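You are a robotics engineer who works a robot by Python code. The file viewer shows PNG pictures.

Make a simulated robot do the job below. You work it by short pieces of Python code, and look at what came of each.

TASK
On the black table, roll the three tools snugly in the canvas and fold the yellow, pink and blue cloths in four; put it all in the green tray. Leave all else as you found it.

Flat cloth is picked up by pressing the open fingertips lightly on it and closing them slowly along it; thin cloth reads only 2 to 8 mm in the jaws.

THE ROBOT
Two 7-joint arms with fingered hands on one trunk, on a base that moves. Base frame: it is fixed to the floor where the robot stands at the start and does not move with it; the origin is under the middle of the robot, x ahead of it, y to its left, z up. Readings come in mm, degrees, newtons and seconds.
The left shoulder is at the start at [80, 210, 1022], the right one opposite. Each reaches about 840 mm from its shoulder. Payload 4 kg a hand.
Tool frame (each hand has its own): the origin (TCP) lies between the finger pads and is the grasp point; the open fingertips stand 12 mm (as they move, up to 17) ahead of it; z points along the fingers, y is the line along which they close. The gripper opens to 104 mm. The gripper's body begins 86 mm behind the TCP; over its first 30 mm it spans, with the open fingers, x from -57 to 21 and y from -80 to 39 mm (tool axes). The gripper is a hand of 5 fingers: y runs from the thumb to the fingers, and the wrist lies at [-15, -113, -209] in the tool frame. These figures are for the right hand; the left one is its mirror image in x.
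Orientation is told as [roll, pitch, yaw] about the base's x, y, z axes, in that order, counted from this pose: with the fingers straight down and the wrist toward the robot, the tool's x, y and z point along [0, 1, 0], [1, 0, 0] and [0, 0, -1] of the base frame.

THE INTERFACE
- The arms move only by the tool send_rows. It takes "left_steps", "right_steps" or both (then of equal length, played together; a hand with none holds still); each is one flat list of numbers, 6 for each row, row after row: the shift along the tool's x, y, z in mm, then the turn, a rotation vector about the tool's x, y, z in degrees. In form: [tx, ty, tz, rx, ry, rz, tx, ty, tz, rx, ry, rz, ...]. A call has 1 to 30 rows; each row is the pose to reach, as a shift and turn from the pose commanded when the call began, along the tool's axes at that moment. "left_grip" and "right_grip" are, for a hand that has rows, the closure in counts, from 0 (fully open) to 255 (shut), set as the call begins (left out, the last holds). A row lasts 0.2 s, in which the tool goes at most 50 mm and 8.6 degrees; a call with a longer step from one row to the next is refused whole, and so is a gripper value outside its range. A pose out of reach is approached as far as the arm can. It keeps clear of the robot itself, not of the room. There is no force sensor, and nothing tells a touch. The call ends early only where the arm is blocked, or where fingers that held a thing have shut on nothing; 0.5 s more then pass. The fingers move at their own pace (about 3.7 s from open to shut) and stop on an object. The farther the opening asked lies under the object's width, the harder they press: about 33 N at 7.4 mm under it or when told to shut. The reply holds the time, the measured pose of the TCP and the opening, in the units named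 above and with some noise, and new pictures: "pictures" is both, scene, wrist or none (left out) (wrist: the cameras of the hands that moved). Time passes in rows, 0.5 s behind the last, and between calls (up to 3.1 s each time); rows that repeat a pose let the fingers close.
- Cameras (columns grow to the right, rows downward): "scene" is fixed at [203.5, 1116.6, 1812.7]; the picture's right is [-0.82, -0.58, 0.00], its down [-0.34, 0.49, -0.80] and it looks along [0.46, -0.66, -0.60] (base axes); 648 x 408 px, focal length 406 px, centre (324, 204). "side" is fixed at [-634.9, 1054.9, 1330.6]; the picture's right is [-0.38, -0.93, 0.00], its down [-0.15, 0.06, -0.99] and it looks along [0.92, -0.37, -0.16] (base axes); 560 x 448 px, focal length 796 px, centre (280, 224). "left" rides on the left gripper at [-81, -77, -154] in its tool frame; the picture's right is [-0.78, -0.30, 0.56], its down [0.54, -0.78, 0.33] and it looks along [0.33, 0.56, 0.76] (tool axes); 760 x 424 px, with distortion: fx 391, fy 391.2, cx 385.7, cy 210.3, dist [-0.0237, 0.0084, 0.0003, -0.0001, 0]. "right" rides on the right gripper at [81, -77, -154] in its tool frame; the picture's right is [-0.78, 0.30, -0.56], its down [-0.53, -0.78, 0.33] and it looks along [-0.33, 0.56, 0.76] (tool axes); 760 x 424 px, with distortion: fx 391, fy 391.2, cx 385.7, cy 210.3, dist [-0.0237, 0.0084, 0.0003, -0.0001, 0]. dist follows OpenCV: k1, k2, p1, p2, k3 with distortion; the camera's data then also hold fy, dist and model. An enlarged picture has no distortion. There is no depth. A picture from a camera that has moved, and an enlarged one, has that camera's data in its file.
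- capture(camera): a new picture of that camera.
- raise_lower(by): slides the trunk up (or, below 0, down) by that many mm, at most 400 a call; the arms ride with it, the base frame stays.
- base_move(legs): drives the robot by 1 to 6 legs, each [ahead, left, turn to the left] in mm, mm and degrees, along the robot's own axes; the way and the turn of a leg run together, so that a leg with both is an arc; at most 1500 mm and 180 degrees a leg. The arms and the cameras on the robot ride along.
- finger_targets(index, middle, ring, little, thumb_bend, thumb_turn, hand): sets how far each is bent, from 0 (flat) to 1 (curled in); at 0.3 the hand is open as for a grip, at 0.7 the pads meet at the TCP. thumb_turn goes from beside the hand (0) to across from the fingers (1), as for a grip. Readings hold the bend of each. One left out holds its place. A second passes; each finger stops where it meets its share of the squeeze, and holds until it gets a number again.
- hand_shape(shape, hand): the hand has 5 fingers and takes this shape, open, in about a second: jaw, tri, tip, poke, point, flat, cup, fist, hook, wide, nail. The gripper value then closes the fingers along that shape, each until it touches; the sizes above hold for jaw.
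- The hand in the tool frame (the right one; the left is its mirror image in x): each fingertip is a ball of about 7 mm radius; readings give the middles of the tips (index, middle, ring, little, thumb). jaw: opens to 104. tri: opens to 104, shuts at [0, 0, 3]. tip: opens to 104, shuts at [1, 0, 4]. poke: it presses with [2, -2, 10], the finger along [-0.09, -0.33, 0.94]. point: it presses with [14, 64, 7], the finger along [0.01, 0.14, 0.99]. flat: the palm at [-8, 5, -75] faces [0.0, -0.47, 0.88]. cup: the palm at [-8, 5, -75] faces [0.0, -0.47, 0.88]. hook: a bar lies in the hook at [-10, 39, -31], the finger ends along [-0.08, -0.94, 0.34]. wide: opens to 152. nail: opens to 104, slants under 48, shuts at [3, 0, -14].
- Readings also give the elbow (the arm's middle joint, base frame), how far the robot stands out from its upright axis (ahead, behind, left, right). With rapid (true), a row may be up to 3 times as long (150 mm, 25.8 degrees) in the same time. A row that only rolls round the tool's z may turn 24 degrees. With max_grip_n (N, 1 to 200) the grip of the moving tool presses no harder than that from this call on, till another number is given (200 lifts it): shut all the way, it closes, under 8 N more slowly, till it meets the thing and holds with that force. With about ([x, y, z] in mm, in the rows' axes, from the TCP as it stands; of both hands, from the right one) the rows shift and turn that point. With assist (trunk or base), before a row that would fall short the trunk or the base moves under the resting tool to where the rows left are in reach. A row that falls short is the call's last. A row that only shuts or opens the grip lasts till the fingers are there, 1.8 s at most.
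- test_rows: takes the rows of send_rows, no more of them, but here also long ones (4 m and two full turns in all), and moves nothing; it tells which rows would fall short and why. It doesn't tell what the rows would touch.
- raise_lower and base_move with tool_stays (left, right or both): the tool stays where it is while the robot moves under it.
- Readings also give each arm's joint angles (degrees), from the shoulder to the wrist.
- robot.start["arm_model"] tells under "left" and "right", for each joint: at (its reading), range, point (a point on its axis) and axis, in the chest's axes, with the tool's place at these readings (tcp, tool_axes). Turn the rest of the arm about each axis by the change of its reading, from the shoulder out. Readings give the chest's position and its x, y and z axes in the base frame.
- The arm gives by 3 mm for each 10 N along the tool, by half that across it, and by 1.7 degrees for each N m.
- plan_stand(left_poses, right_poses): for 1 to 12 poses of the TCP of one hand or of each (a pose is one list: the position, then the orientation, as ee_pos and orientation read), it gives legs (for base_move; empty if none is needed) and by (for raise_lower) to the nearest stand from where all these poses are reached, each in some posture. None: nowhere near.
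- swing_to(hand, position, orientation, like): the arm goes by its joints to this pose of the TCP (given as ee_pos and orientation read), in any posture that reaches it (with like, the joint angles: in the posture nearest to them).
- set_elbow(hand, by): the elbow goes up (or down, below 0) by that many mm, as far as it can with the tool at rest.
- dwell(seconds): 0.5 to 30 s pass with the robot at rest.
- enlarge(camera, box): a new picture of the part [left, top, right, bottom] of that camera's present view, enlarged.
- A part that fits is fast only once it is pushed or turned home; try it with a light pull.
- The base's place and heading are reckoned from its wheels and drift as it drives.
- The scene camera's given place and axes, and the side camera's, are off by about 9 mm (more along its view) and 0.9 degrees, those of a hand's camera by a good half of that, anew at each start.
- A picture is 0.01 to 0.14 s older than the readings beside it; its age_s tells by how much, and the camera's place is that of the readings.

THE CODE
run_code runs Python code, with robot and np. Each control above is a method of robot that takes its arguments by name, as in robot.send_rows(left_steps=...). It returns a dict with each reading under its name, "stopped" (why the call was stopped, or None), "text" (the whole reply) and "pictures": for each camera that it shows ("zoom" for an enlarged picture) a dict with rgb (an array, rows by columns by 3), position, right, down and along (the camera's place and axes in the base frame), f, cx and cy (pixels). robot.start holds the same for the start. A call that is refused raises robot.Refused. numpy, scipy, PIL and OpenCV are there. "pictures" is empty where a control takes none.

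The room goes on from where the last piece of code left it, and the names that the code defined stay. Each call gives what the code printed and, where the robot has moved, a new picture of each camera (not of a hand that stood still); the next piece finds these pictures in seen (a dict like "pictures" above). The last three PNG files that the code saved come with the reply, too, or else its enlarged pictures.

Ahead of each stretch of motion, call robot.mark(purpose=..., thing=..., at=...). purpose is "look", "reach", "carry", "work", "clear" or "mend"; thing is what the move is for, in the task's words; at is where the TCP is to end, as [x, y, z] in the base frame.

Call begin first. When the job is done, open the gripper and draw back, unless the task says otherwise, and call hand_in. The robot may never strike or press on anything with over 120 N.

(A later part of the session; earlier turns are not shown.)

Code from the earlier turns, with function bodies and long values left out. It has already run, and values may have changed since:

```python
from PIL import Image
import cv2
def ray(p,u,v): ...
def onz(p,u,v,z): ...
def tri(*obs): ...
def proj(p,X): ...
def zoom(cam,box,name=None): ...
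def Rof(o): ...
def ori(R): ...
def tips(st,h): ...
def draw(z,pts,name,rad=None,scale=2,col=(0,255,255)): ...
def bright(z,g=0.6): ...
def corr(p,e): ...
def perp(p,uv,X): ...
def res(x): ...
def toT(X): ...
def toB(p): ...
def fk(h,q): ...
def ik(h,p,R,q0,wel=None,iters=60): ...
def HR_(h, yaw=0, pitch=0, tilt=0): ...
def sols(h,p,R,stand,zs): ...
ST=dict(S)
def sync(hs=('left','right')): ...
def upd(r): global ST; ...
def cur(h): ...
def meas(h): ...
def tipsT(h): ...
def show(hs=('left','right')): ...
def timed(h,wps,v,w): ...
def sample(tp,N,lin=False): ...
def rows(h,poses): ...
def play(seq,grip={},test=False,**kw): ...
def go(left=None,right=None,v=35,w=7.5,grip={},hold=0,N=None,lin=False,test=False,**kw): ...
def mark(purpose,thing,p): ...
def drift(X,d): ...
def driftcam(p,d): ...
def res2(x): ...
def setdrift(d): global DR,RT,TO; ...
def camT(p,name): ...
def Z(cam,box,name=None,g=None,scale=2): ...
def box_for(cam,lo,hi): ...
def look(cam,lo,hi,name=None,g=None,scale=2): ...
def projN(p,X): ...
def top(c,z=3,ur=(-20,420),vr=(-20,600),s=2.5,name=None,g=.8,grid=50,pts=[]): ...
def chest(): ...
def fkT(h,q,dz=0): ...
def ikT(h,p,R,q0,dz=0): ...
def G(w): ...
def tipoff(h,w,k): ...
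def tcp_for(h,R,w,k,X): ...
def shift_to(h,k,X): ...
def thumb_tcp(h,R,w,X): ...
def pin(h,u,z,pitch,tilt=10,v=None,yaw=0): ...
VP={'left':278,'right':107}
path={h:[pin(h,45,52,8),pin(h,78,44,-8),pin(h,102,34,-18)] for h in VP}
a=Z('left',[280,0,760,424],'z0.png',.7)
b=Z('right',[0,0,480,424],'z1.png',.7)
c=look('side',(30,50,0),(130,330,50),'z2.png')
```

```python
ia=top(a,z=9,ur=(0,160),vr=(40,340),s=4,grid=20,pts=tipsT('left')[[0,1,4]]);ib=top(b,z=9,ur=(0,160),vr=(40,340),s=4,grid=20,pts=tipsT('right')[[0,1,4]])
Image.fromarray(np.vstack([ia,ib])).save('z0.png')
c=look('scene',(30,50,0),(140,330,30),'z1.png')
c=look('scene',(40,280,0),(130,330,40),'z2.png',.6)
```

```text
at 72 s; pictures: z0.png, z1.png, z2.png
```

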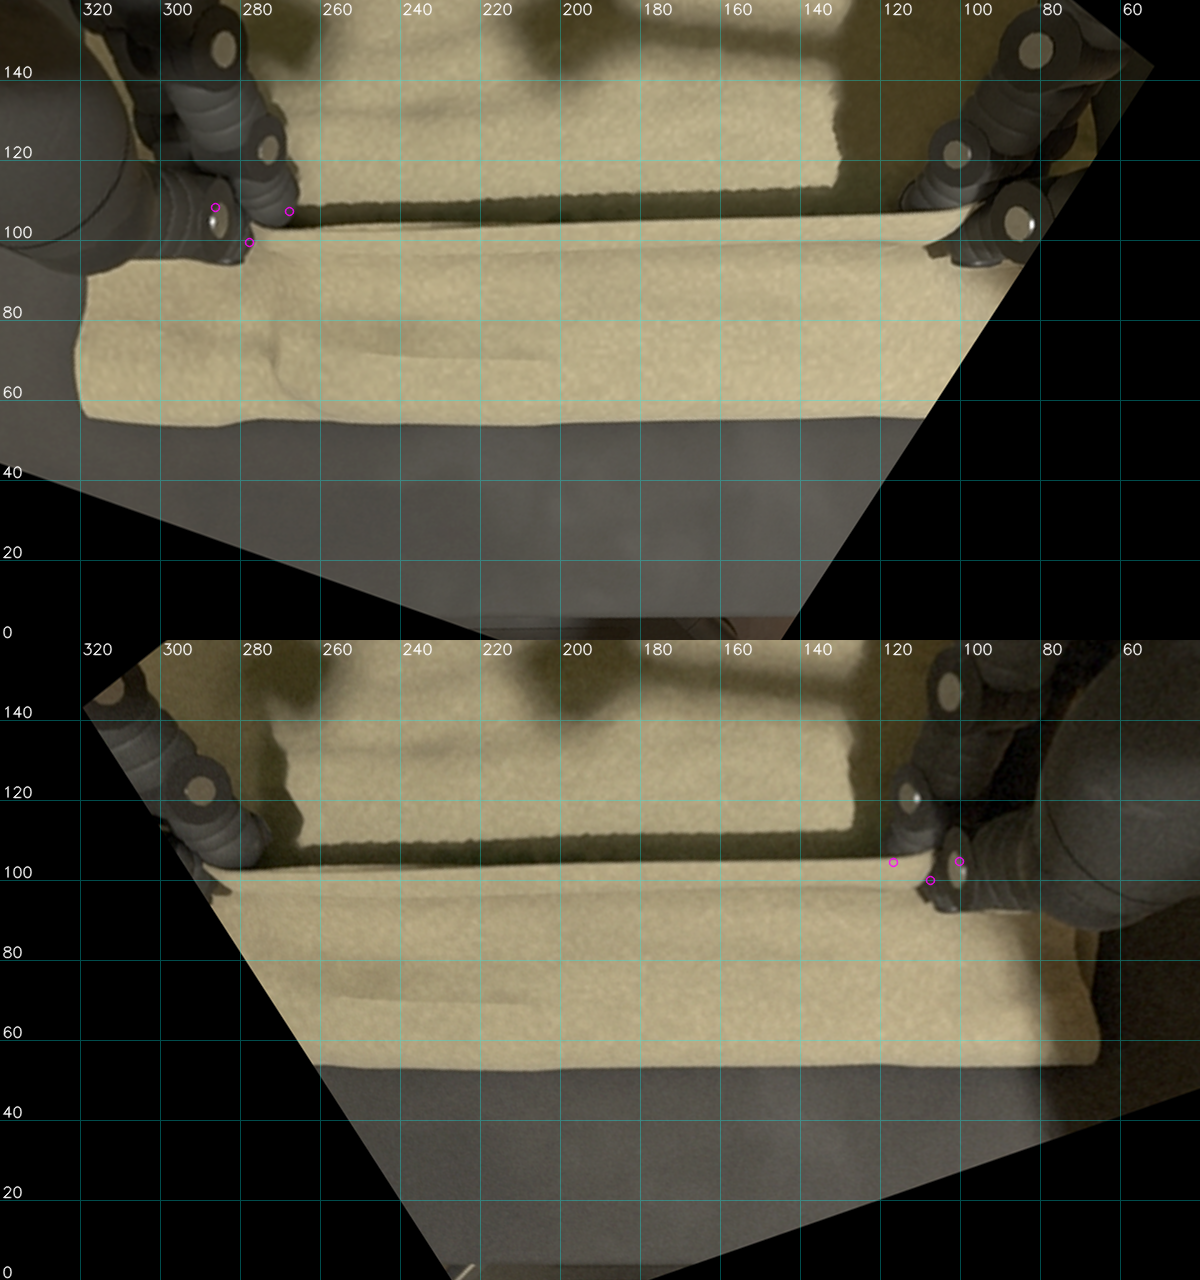

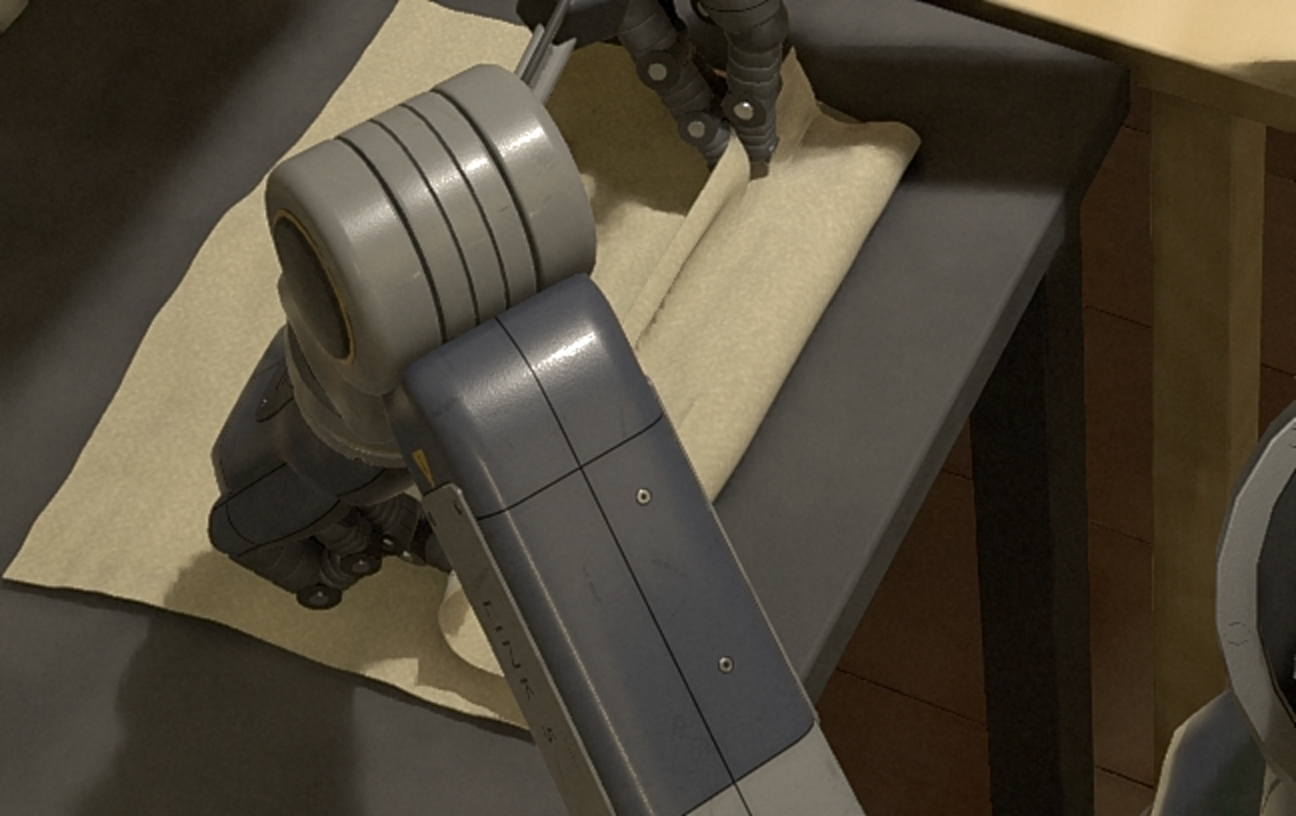

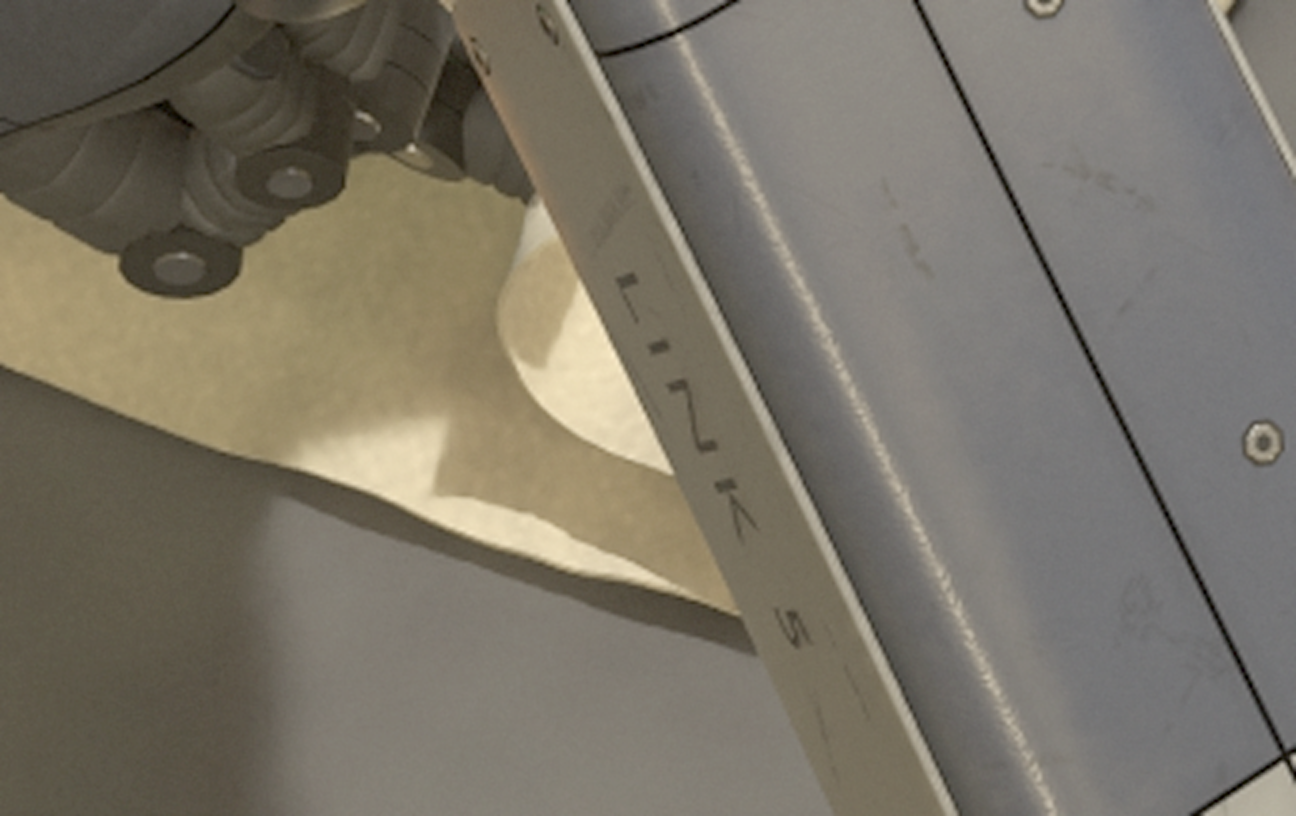

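```python
for h in('left','right'): upd(robot.set_elbow(hand=h,by=130))
show();sync()
mark('work','canvas',(115,278,18))
go(left=[pin('left',112,25,-22),pin('left',116,17.5,-25)],right=[pin('right',113,25,-22),pin('right',118,17.5,-25)],N=4)
mark('clear','canvas',(110,274,36))
go(left=[pin('left',116,21,-25)],right=[pin('right',118,21,-25)],N=3,hold=2,grip={'left':G(24),'right':G(24)})
go(left=[pin('left',114,36,-18),pin('left',92,42,-5,v=272)],right=[pin('right',116,36,-18),pin('right',94,42,-5,v=113)],N=5,grip={'left':G(48),'right':G(48)})
show()
a=Z('left',[230,0,760,424],'z0.png',.8);b=Z('right',[0,0,530,424],'z1.png',.8)
c=look('side',(40,50,0),(130,330,40),'z2.png')
```

```text
left t 76.0 pos [103.9 278.4  36.1] err [ 0.8 -0.3 -1.2] rot err [ 0.  -0.1  0.1] open 0.0 elbow [-71. 595. 206.] q [ 38.  63. -86. 103.  51. -83.  66.]
right t 76.0 pos [103.9 106.   36. ] err [ 0.9 -0.4 -1.3] rot err [ 0.   0.2 -0.3] open 0.0 elbow [ -86. -201.  197.] q [ 44.  61. -85. 105.  51. -84.  62.]
left t 80.7 pos [ 91.2 272.5  45.4] err [-1.1 -0.1 -0. ] rot err [-0.2 -0.2  0.1] open 47.6 elbow [-88. 607. 200.] q [ 42.  61. -93. 115.  35. -80.  75.]
right t 80.7 pos [ 93.7 112.1  45.9] err [-0.6 -0.3  0.5] rot err [0.1 0.2 0.4] open 48.0 elbow [-109. -211.  184.] q [ 49.  58. -91. 117.  35. -81.  68.]
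at 81 s; pictures: scene, right, left, side, z0.png, z1.png, z2.png
```

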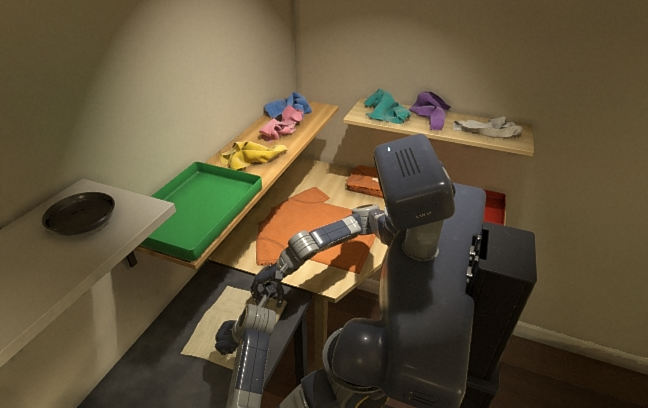

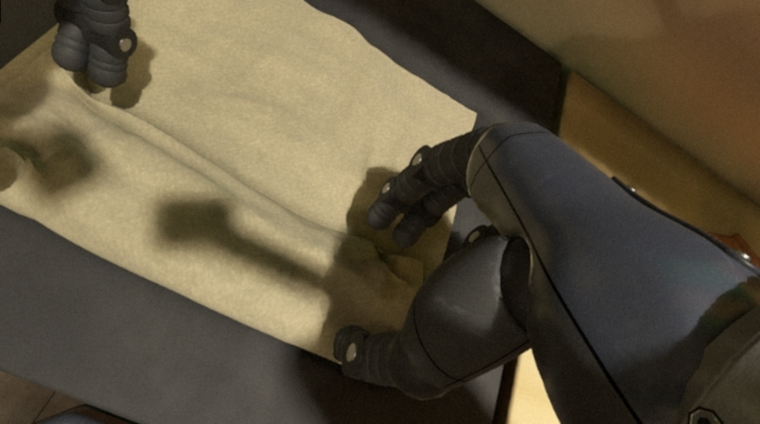

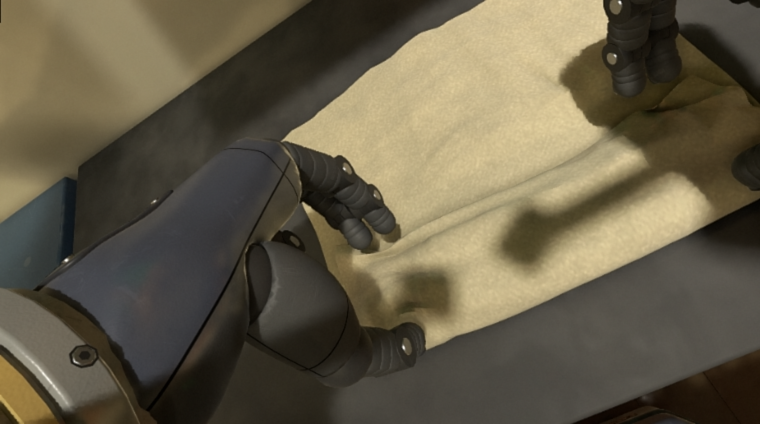

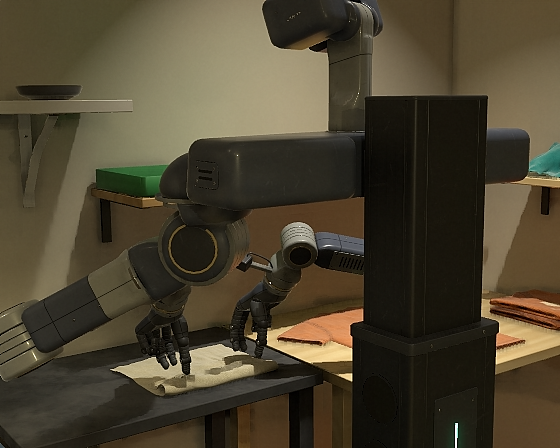

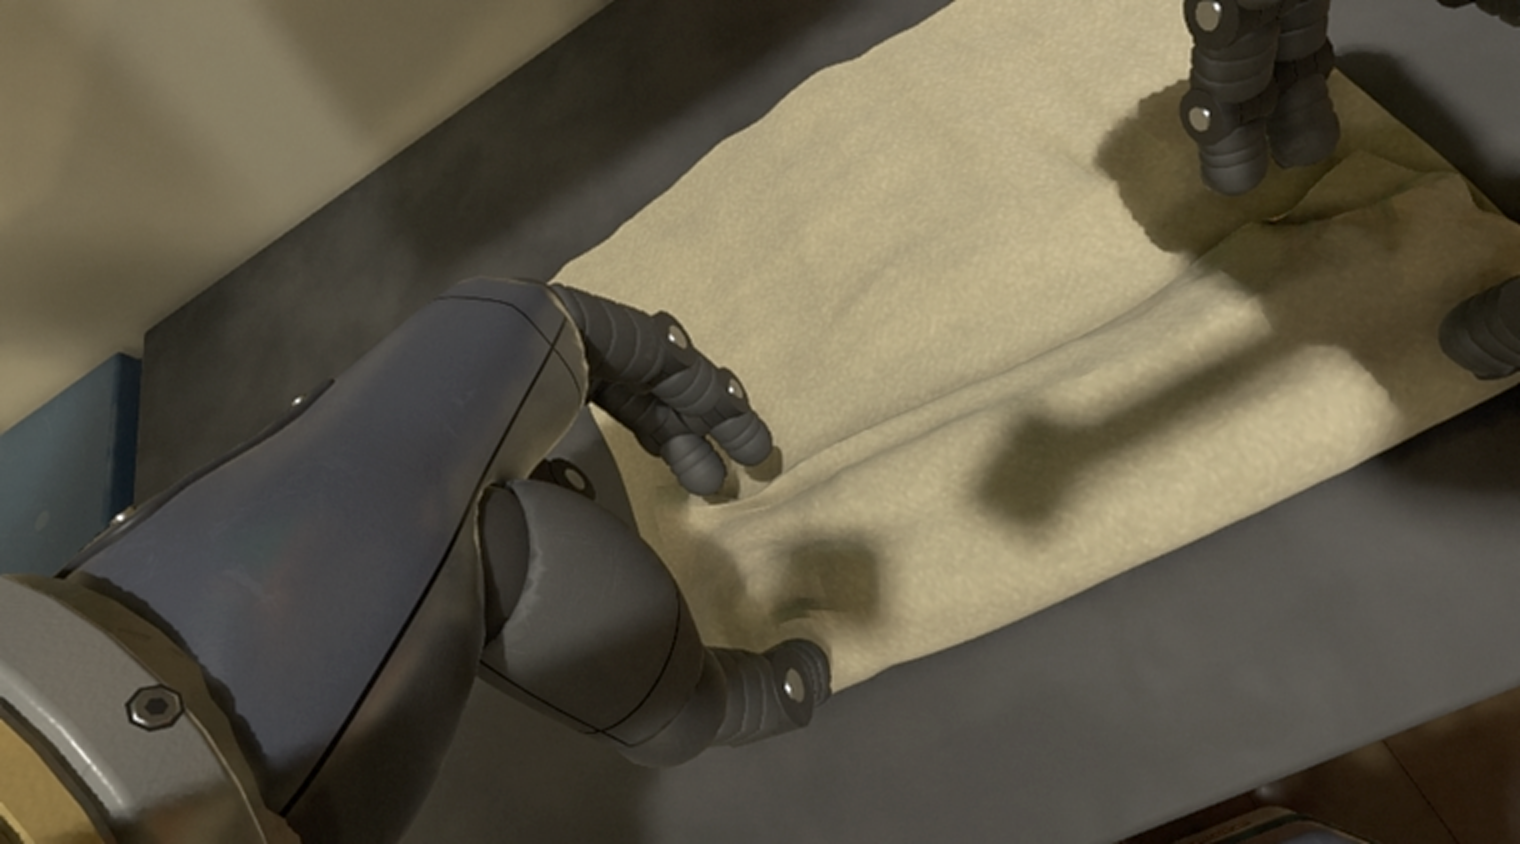

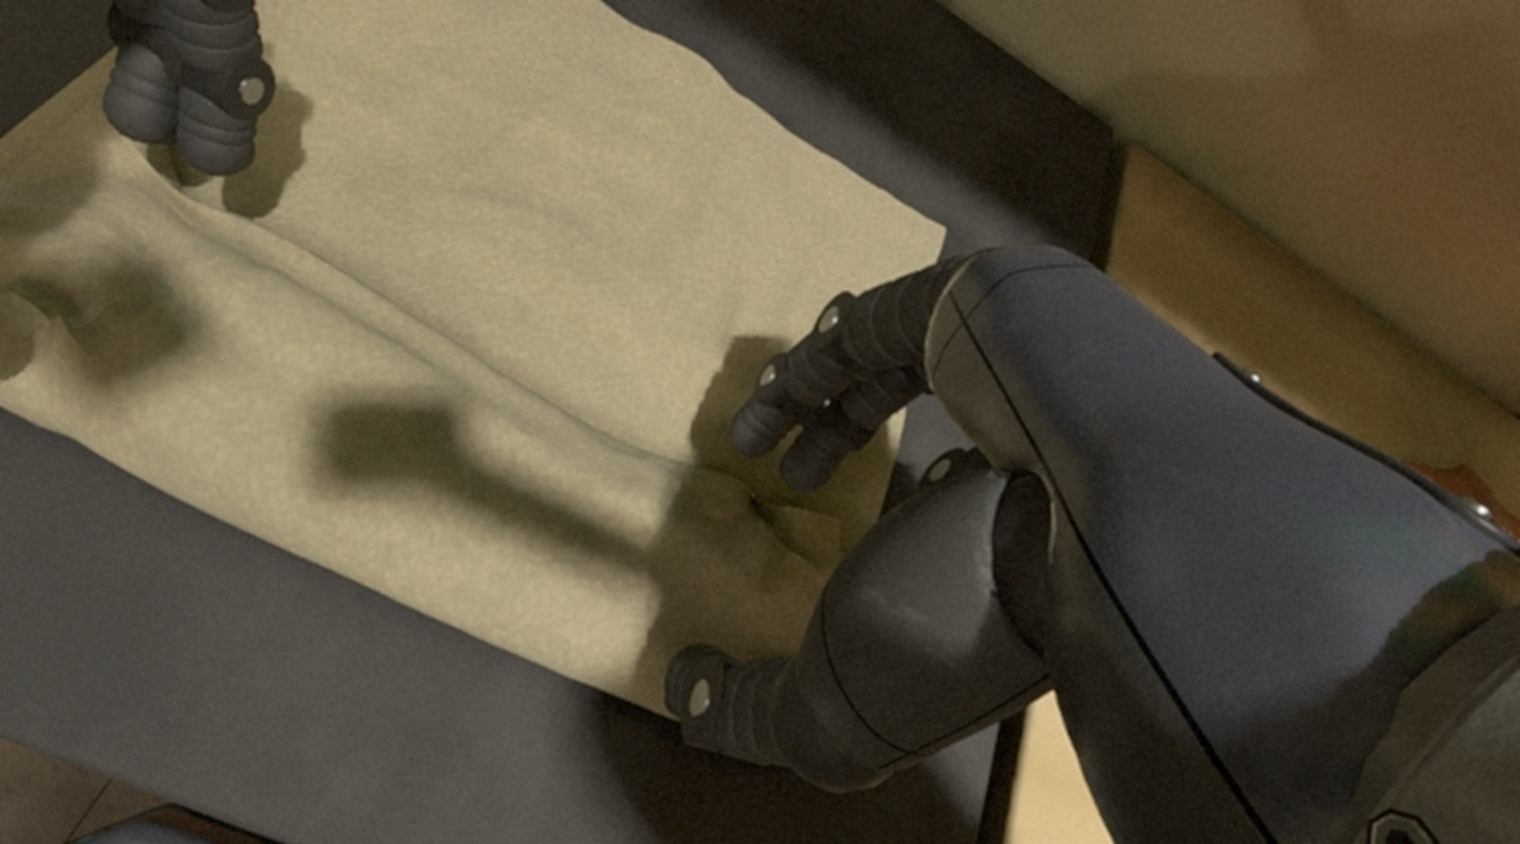

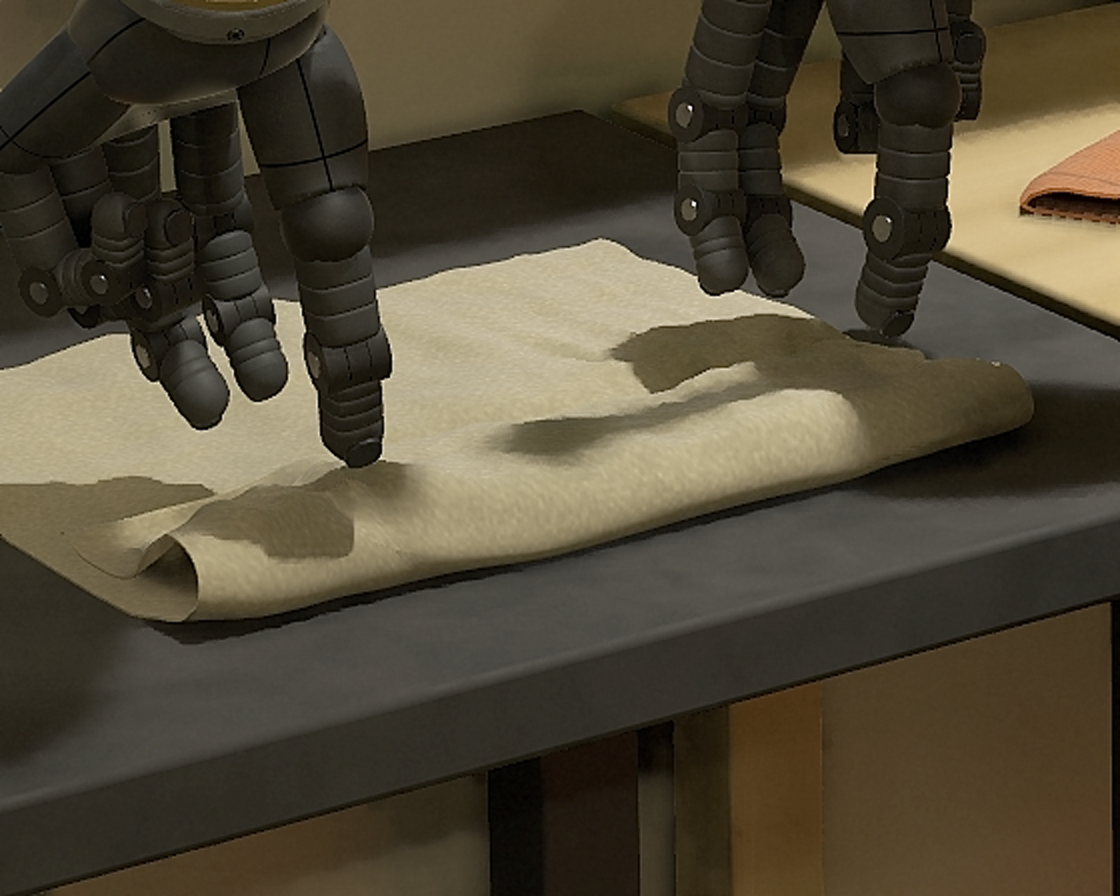

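```python
import matplotlib;matplotlib.use('Agg');import matplotlib.pyplot as plt
def warp(c,z,U,V):
    x,y=projN(c,np.stack([U,V,np.full_like(U,z)],-1))
    g=cv2.cvtColor(c['rgb'],cv2.COLOR_RGB2GRAY).astype(np.float32);g=np.log(g+8)
    return cv2.remap(g,(x-.5).astype(np.float32),(y-.5).astype(np.float32),cv2.INTER_LINEAR,borderValue=float('nan'))
def sweep(c1,c2,ur,vr,zs,s=2,win=(9,41),du=(0,)):
    U,V=np.meshgrid(np.arange(ur[0],ur[1],1/s),np.arange(vr[0],vr[1],1/s),indexing='ij');best=[]
    for d in du:
        C=[]
        for z in zs:
            A=warp(c1,z,U,V);B=warp(c2,z,U+d,V);m=np.isnan(A)|np.isnan(B);A=np.nan_to_num(A);B=np.nan_to_num(B)
            A=cv2.GaussianBlur(A,(0,0),.8)-cv2.GaussianBlur(A,(0,0),4);B=cv2.GaussianBlur(B,(0,0),.8)-cv2.GaussianBlur(B,(0,0),4)
            bl=lambda x:cv2.blur(x,(win[1],win[0]))
            n=bl(A*B)/np.sqrt(bl(A*A)*bl(B*B)+1e-12);n[bl(m.astype(np.float32))>0]=-1;C.append(n)
        C=np.array(C);best.append((C.max(0).clip(0).mean(),d,C))
    sc,d,C=max(best,key=lambda x:x[0]);return U,V,C,d
def profile(ur,vr=(150,235),zs=np.arange(-6,60,1.),name='z0.png'):
    lo=(ur[0],vr[0]-10,0);hi=(ur[1],vr[1]+10,35)
    a=look('left',lo,hi);b=look('right',lo,hi)
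    U,V,C,d=sweep(a,b,ur,vr,zs,du=np.arange(-3,3.1,.5),win=(5,41))
    fig,ax=plt.subplots(3,1,figsize=(13,11));n=C.shape[2]
    for k in range(3):
        ax[k].imshow(C[:,:,k*n//3:(k+1)*n//3].clip(0).mean(2),origin='lower',extent=[ur[0],ur[1],zs[0]-.5,zs[-1]+.5]);ax[k].set_title('v %.0f du %.1f'%(vr[0]+(k+.5)*(vr[1]-vr[0])/3,d));ax[k].grid(alpha=.3);ax[k].set_xticks(np.arange(ur[0],ur[1],10))
    plt.tight_layout();plt.savefig(name,dpi=80);plt.close();return a,b
profile((30,160),zs=np.arange(-6,45,1.))
ia=top(a,z=10,ur=(30,160),vr=(40,340),s=4,grid=20,pts=tipsT('left')[[0,1,4]]);ib=top(b,z=10,ur=(30,160),vr=(40,340),s=4,grid=20,pts=tipsT('right')[[0,1,4]])
Image.fromarray(np.vstack([ia,ib])).save('z1.png')
```

```text
Traceback (most recent call last):
  File "code40", line 2, in <module>
    import matplotlib;matplotlib.use('Agg');import matplotlib.pyplot as plt
    ^^^^^^^^^^^^^^^^^
ModuleNotFoundError: No module named 'matplotlib'
at 81 s; pictures: none, as the robot has not moved
```

```python
def warp(c,z,U,V):
    x,y=projN(c,np.stack([U,V,np.full_like(U,z)],-1))
    g=cv2.cvtColor(c['rgb'],cv2.COLOR_RGB2GRAY).astype(np.float32);g=np.log(g+8)
    return cv2.remap(g,(x-.5).astype(np.float32),(y-.5).astype(np.float32),cv2.INTER_LINEAR,borderValue=float('nan'))
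def sweep(c1,c2,ur,vr,zs,s=2,win=(9,41),du=(0,)):
    U,V=np.meshgrid(np.arange(ur[0],ur[1],1/s),np.arange(vr[0],vr[1],1/s),indexing='ij');best=[]
    for d in du:
        C=[]
        for z in zs:
            A=warp(c1,z,U,V);B=warp(c2,z,U+d,V);m=np.isnan(A)|np.isnan(B);A=np.nan_to_num(A);B=np.nan_to_num(B)
            A=cv2.GaussianBlur(A,(0,0),.8)-cv2.GaussianBlur(A,(0,0),4);B=cv2.GaussianBlur(B,(0,0),.8)-cv2.GaussianBlur(B,(0,0),4)
            bl=lambda x:cv2.blur(x,(win[1],win[0]))
            n=bl(A*B)/np.sqrt(bl(A*A)*bl(B*B)+1e-12);n[bl(m.astype(np.float32))>1e-4]=-1;C.append(n)
        C=np.array(C);best.append((C.max(0).clip(0).mean(),d,C))
    sc,d,C=max(best,key=lambda x:x[0]);return U,V,C,d
def profile(ur,vr=(150,235),zs=np.arange(-6,60,1.),name='z0.png',k3=3):
    lo=(ur[0],vr[0]-10,0);hi=(ur[1],vr[1]+10,35)
    a=look('left',lo,hi);b=look('right',lo,hi)
    U,V,C,d=sweep(a,b,ur,vr,zs,du=np.arange(-3,3.1,.5),win=(5,41));n=C.shape[2];out=[];sc=6
    for k in range(k3):
        M=C[:,:,k*n//k3:(k+1)*n//k3].clip(0).mean(2)[::-1]**2
        im=cv2.applyColorMap((255*M/max(M.max(),1e-6)).astype(np.uint8),cv2.COLORMAP_VIRIDIS)[:,:,::-1]
        im=cv2.resize(im,(int((ur[1]-ur[0])*sc),int(len(zs)*sc)),interpolation=cv2.INTER_LINEAR).copy()
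        for u in range(int(np.ceil(ur[0]/10))*10,int(ur[1]),10):
            x=int((u-ur[0])*sc);cv2.line(im,(x,0),(x,im.shape[0]),(120,120,120),1);cv2.putText(im,str(u),(x+2,12),0,.4,(255,255,255),1)
        for z in range(0,int(zs[-1]),10):
            y=int((zs[-1]+.5-z)*sc);cv2.line(im,(0,y),(im.shape[1],y),(120,120,120),1);cv2.putText(im,str(z),(2,y-2),0,.4,(255,255,255),1)
        out.append(im)
    print('du',d);Image.fromarray(np.vstack(out)).save(name);return a,b
_=profile((30,160),zs=np.arange(-6,45,1.))
ia=top(a,z=10,ur=(30,160),vr=(40,340),s=4,grid=20,pts=tipsT('left')[[0,1,4]]);ib=top(b,z=10,ur=(30,160),vr=(40,340),s=4,grid=20,pts=tipsT('right')[[0,1,4]])
Image.fromarray(np.vstack([ia,ib])).save('z1.png')
```

```text
du -1.0
at 81 s; pictures: z0.png, z1.png
```

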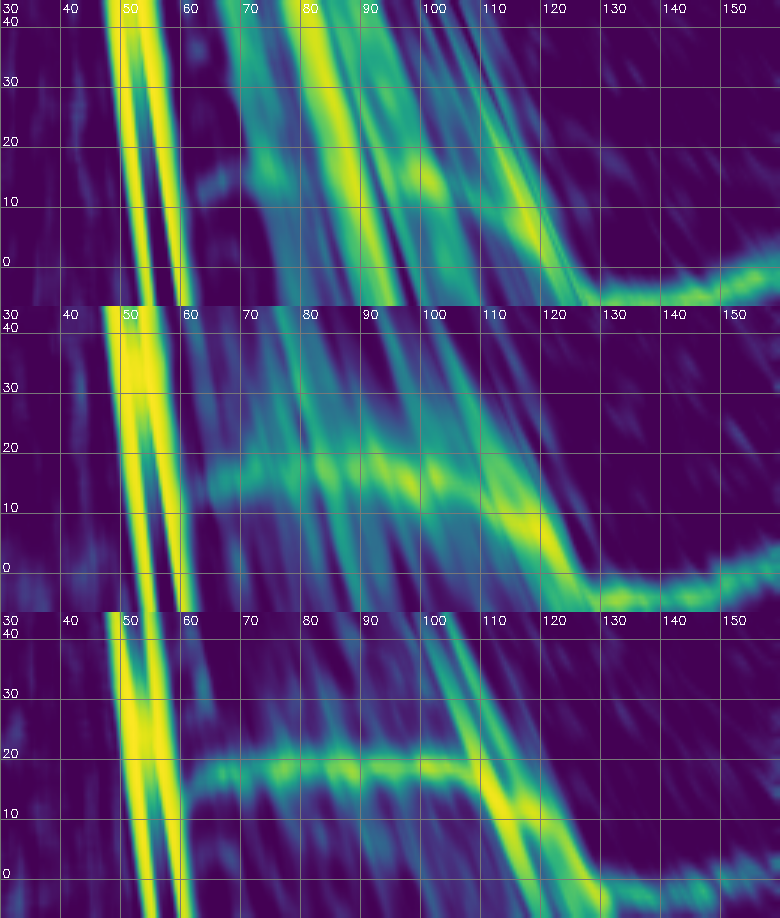

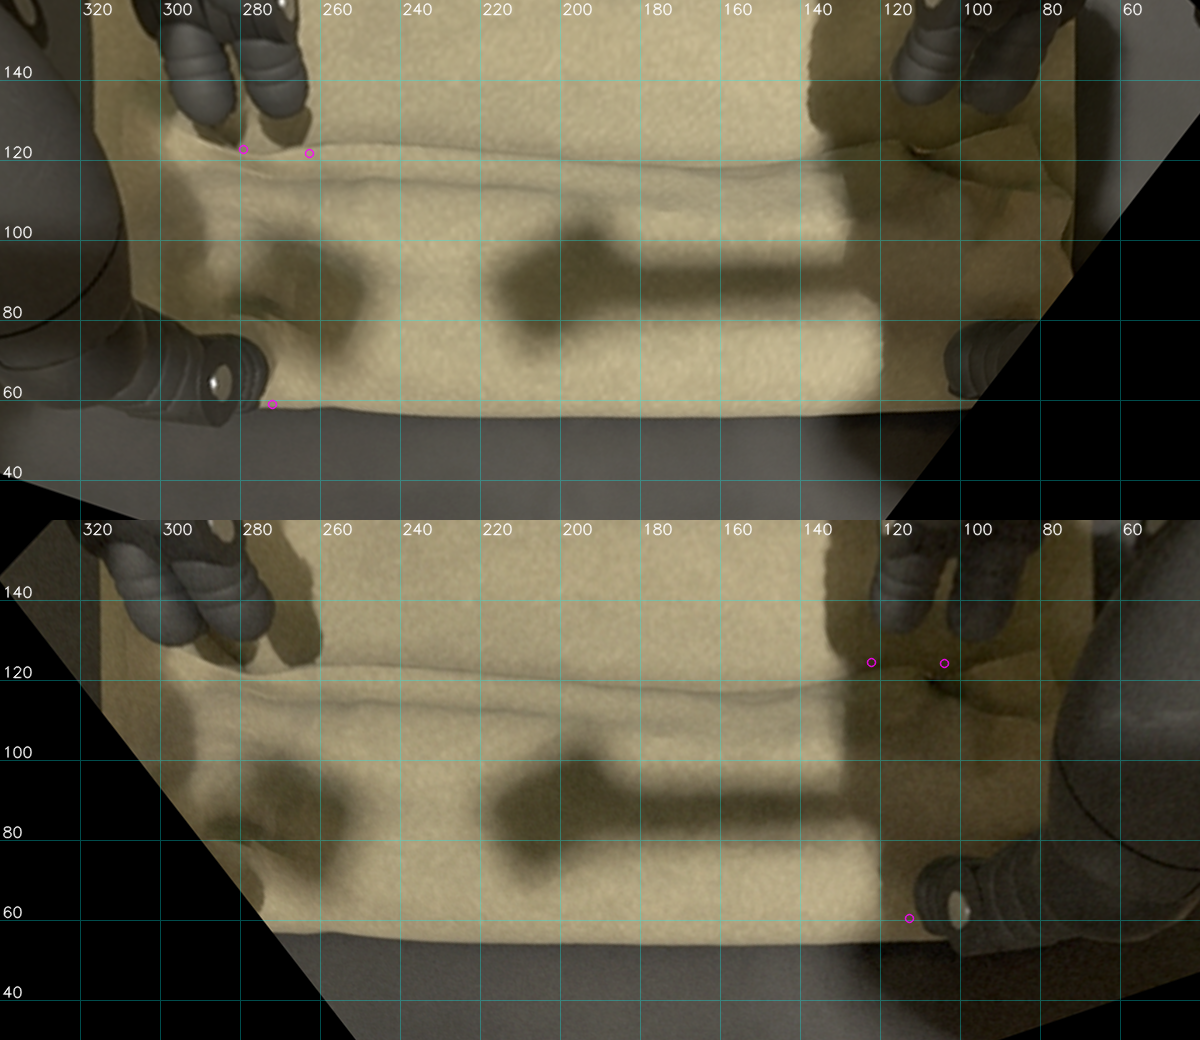

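```python
sync()
VG={'left':270,'right':114}
def gp(h,u,z,pitch,tilt=10,v=None): return (np.array([u,VG[h] if v is None else v,z],float),HR_(h,0,pitch,tilt))
mark('reach','canvas roll',(83,270,13.5))
go(left=[gp('left',83,34,2),gp('left',83,13.5,3)],right=[gp('right',83,34,2),gp('right',83,13.5,3)],v=8,grip={'left':G(58),'right':G(58)})
show();print(tipsT('left')[[0,1,4]],tipsT('right')[[0,1,4]])
go(left=[(cur('left')[0],)],right=[(cur('right')[0],)],N=2,grip={'left':255,'right':255},max_grip_n=10)
show();print(tipsT('left')[[0,1,4]],tipsT('right')[[0,1,4]])
a=Z('left',[230,0,760,424],'z0.png',.8);b=Z('right',[0,0,530,424],'z1.png',.8)
c=look('side',(40,50,0),(130,330,40),'z2.png')
```

```text
left t 82.1 pos [ 83.2 270.4  13.9] err [0.2 0.4 0.4] rot err [ 0.1  0.3 -0.3] open 58.4 elbow [-112.  611.  177.] q [  47.   56. -105.  118.   17.  -75.   80.]
right t 82.1 pos [ 83.1 114.4  13.9] err [0.1 0.4 0.4] rot err [ 0.2  0.1 -0.1] open 57.4 elbow [-142. -217.  164.] q [  56.   52. -106.  120.   16.  -74.   74.]
[[119.3 260.2  13. ]
 [120.  277.3  10.5]
 [ 44.9 270.6   9.1]] [[119.1 123.8  12.8]
 [119.8 106.4  10.1]
 [ 46.2 114.1   9.7]]
left t 84.6 pos [ 83.5 270.4  14.7] err [0.5 0.4 1.2] rot err [ 0.1  0.1 -0.3] open 34.0 elbow [-112.  612.  177.] q [  47.   56. -105.  118.   17.  -75.   80.]
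right t 84.6 pos [ 83.1 114.3  14.6] err [0.1 0.3 1.1] rot err [ 0.1  0.2 -0.1] open 35.0 elbow [-142. -217.  164.] q [  56.   53. -106.  120.   16.  -74.   74.]
[[103.9 259.4  13.6]
 [106.9 277.8  10.2]
 [ 54.  270.1  10.4]] [[103.5 124.2  13.2]
 [104.7 107.4  11.2]
 [ 51.3 113.7  10.4]]
at 86 s; pictures: scene, right, left, side, z0.png, z1.png, z2.png
```

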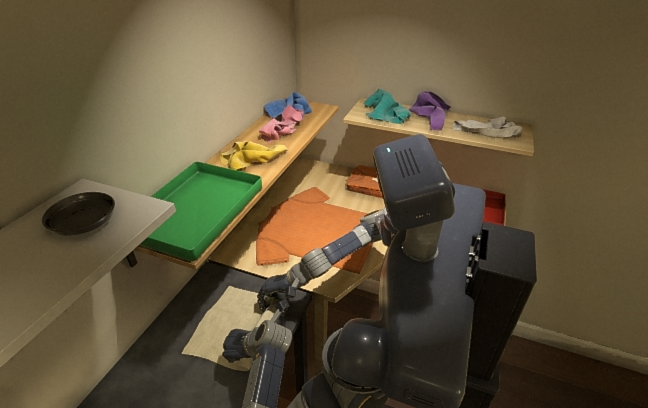

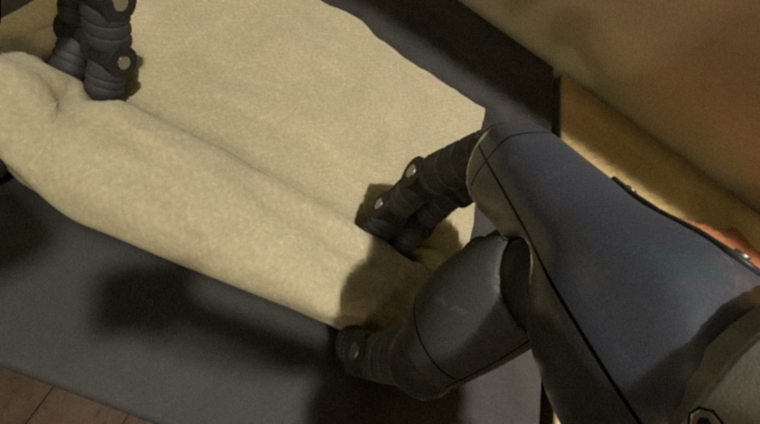

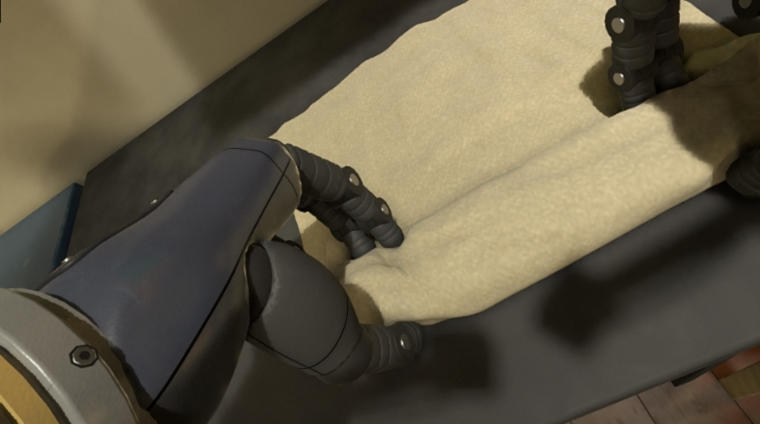

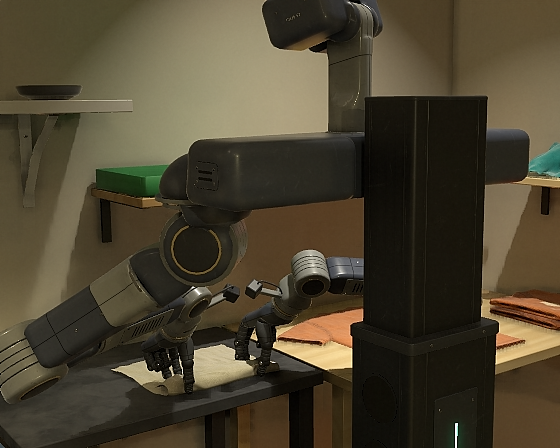

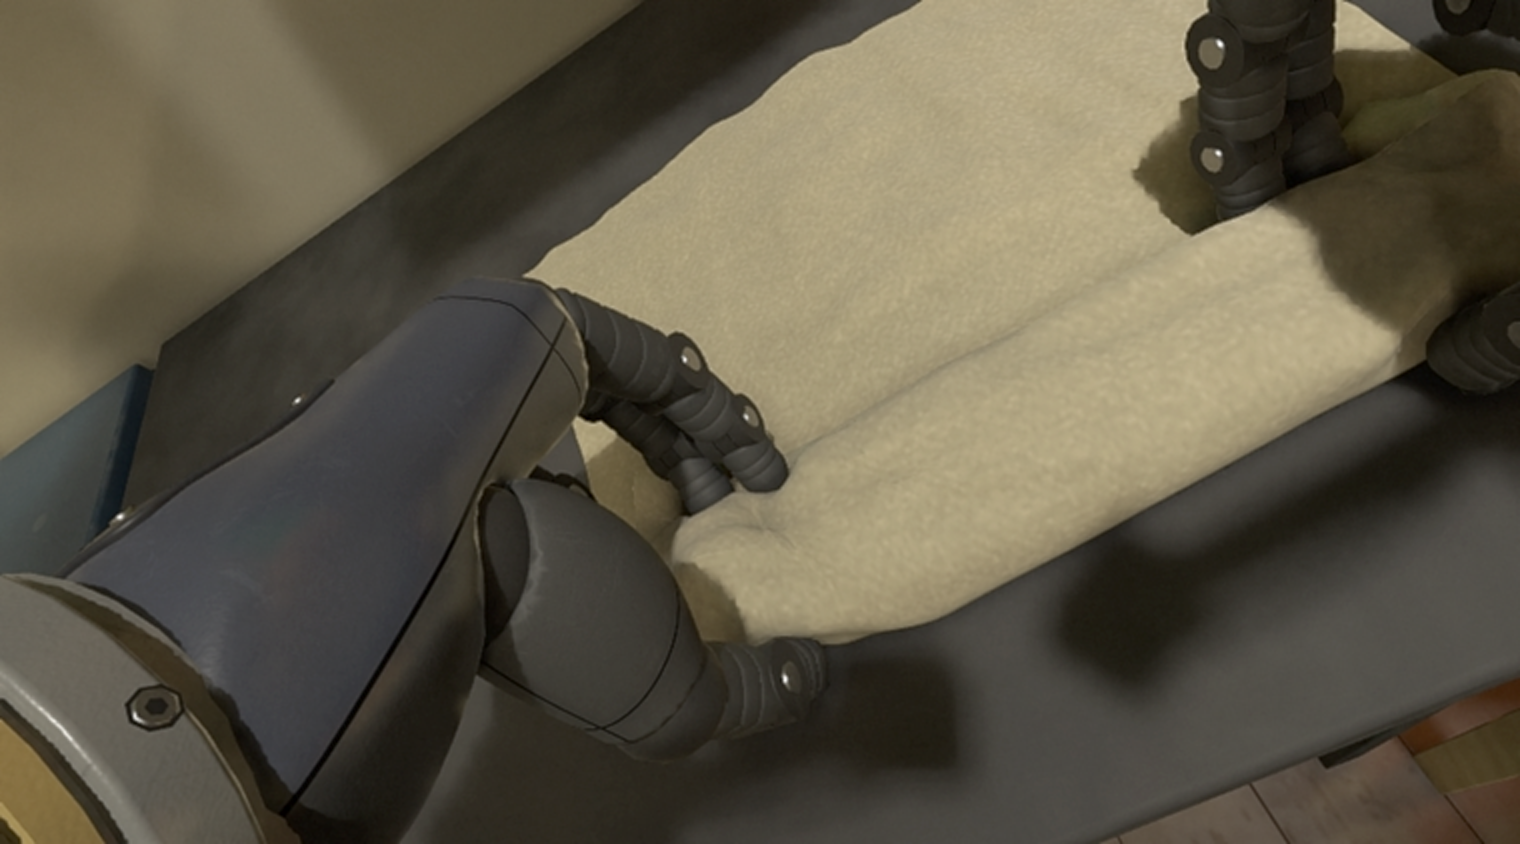

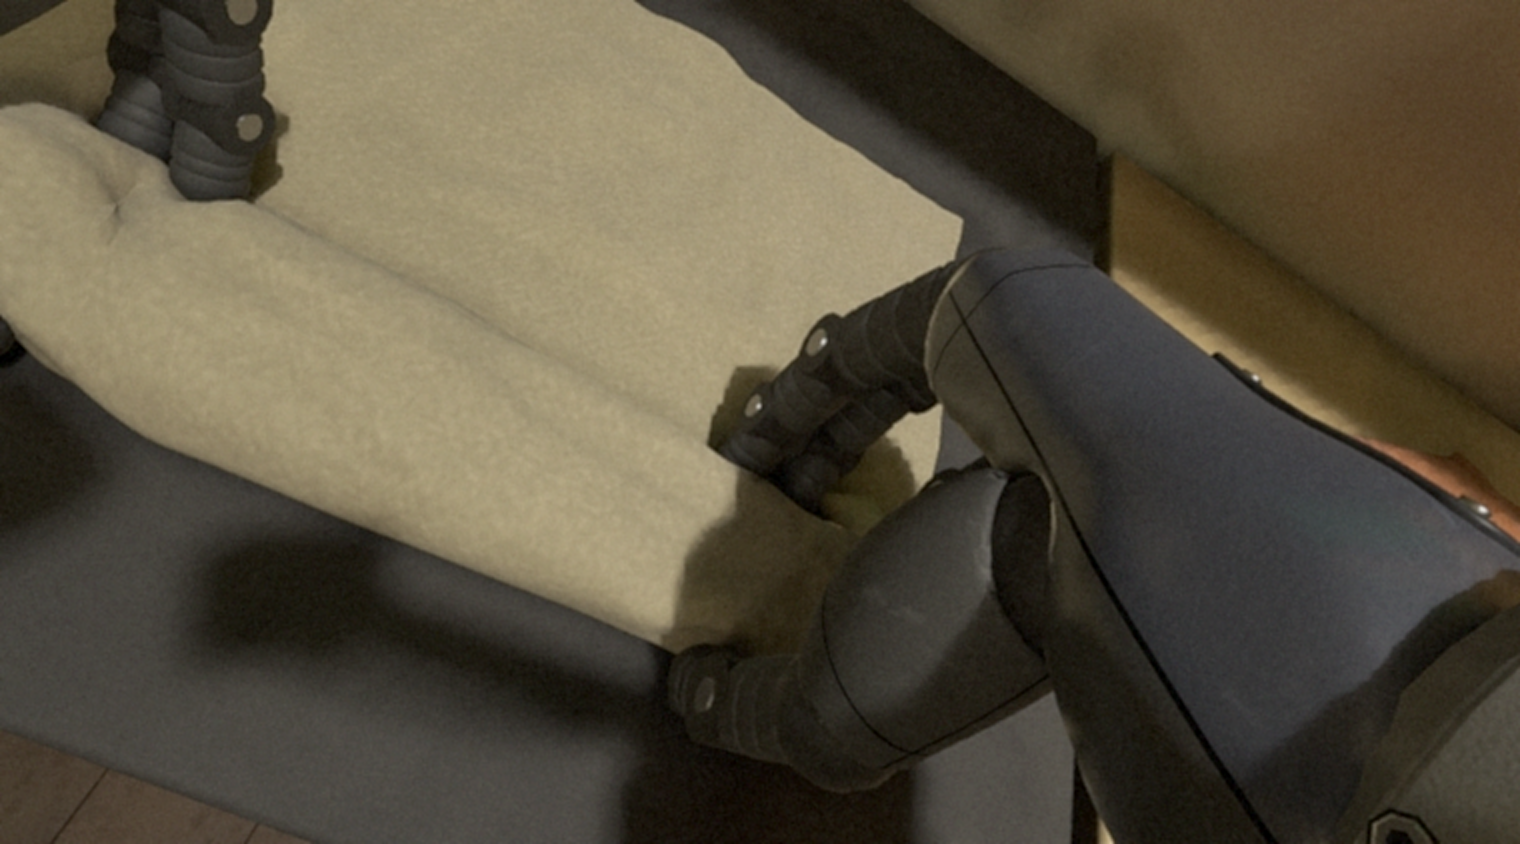

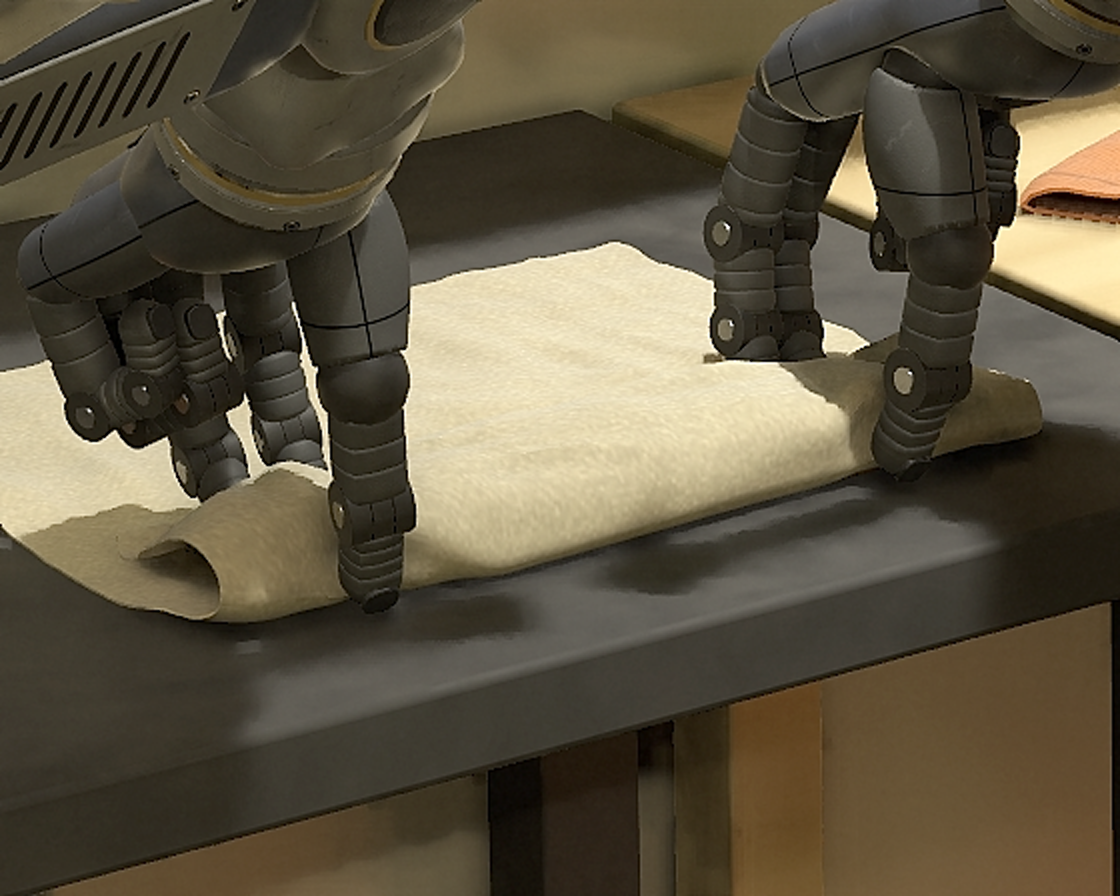

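```python
def about(h,pt_tool,u,z,pitch,tilt=10,v=None):
    R=HR_(h,0,pitch,tilt);o=R@np.array(pt_tool,float)
    return (np.array([u-o[0],VG[h] if v is None else v,z-o[2]]),R)
fp=(0,21.5,4)
turn={h:[about(h,fp,104,15,-12),about(h,fp,102,19,-35),about(h,fp,100,23,-55),about(h,fp,98,25,-70)] for h in VG}
go(left=turn['left'],right=turn['right'],v=10,w=6,test=True)
for h in VG:
    q=np.array(ST[h+'_joint angles'])
    for p,R in turn[h]:
        q,e=ikT(h,p,R,q);t,R_,P=fkT(h,q);print(h,p,q.round(0),round(e,1),P[3].round(0),P[5].round(0))
```

```text
every row is in reach
left fingertips at the last pose, as now bent (base frame): [[755.0, 682.0, 827.0], [749.0, 699.0, 823.0], [792.0, 739.0, 872.0], [792.0, 752.0, 874.0], [735.0, 688.0, 875.0]]
right fingertips at the last pose, as now bent (base frame): [[786.0, 550.0, 827.0], [788.0, 533.0, 825.0], [847.0, 518.0, 871.0], [851.0, 506.0, 873.0], [771.0, 536.0, 876.0]]
left [ 83.8 270.   23.3] [ 41.  60. -92. 110.  41. -81.  71.] 0.0 [-85. 600. 193.] [ 15. 321. 246.]
left [ 86.6 270.   34.6] [ 31.  64. -80.  90.  67. -92.  60.] 0.0 [-48. 570. 209.] [110. 321. 266.]
left [ 90.9 270.   42.9] [  21.   67.  -74.   68.   81. -102.   51.] 0.0 [-20. 532. 219.] [192. 321. 253.]
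left [ 94.3 270.   46.6] [  12.   68.  -72.   47.   87. -110.   44.] 0.0 [ -1. 492. 226.] [247. 321. 223.]
right [ 83.8 114.   23.3] [ 47.  58. -92. 112.  41. -81.  67.] 0.0 [-102. -207.  182.] [ 15.  63. 246.]
right [ 86.6 114.   34.6] [ 36.  63. -79.  92.  66. -93.  58.] 0.0 [ -57. -178.  202.] [110.  63. 266.]
right [ 90.9 114.   42.9] [  26.   66.  -74.   70.   80. -103.   50.] 0.0 [ -25. -141.  214.] [192.  63. 253.]
right [ 94.3 114.   46.6] [  17.   68.  -72.   50.   86. -112.   43.] 0.0 [  -4. -103.  221.] [247.  63. 223.]
at 88 s; pictures: scene, side
```

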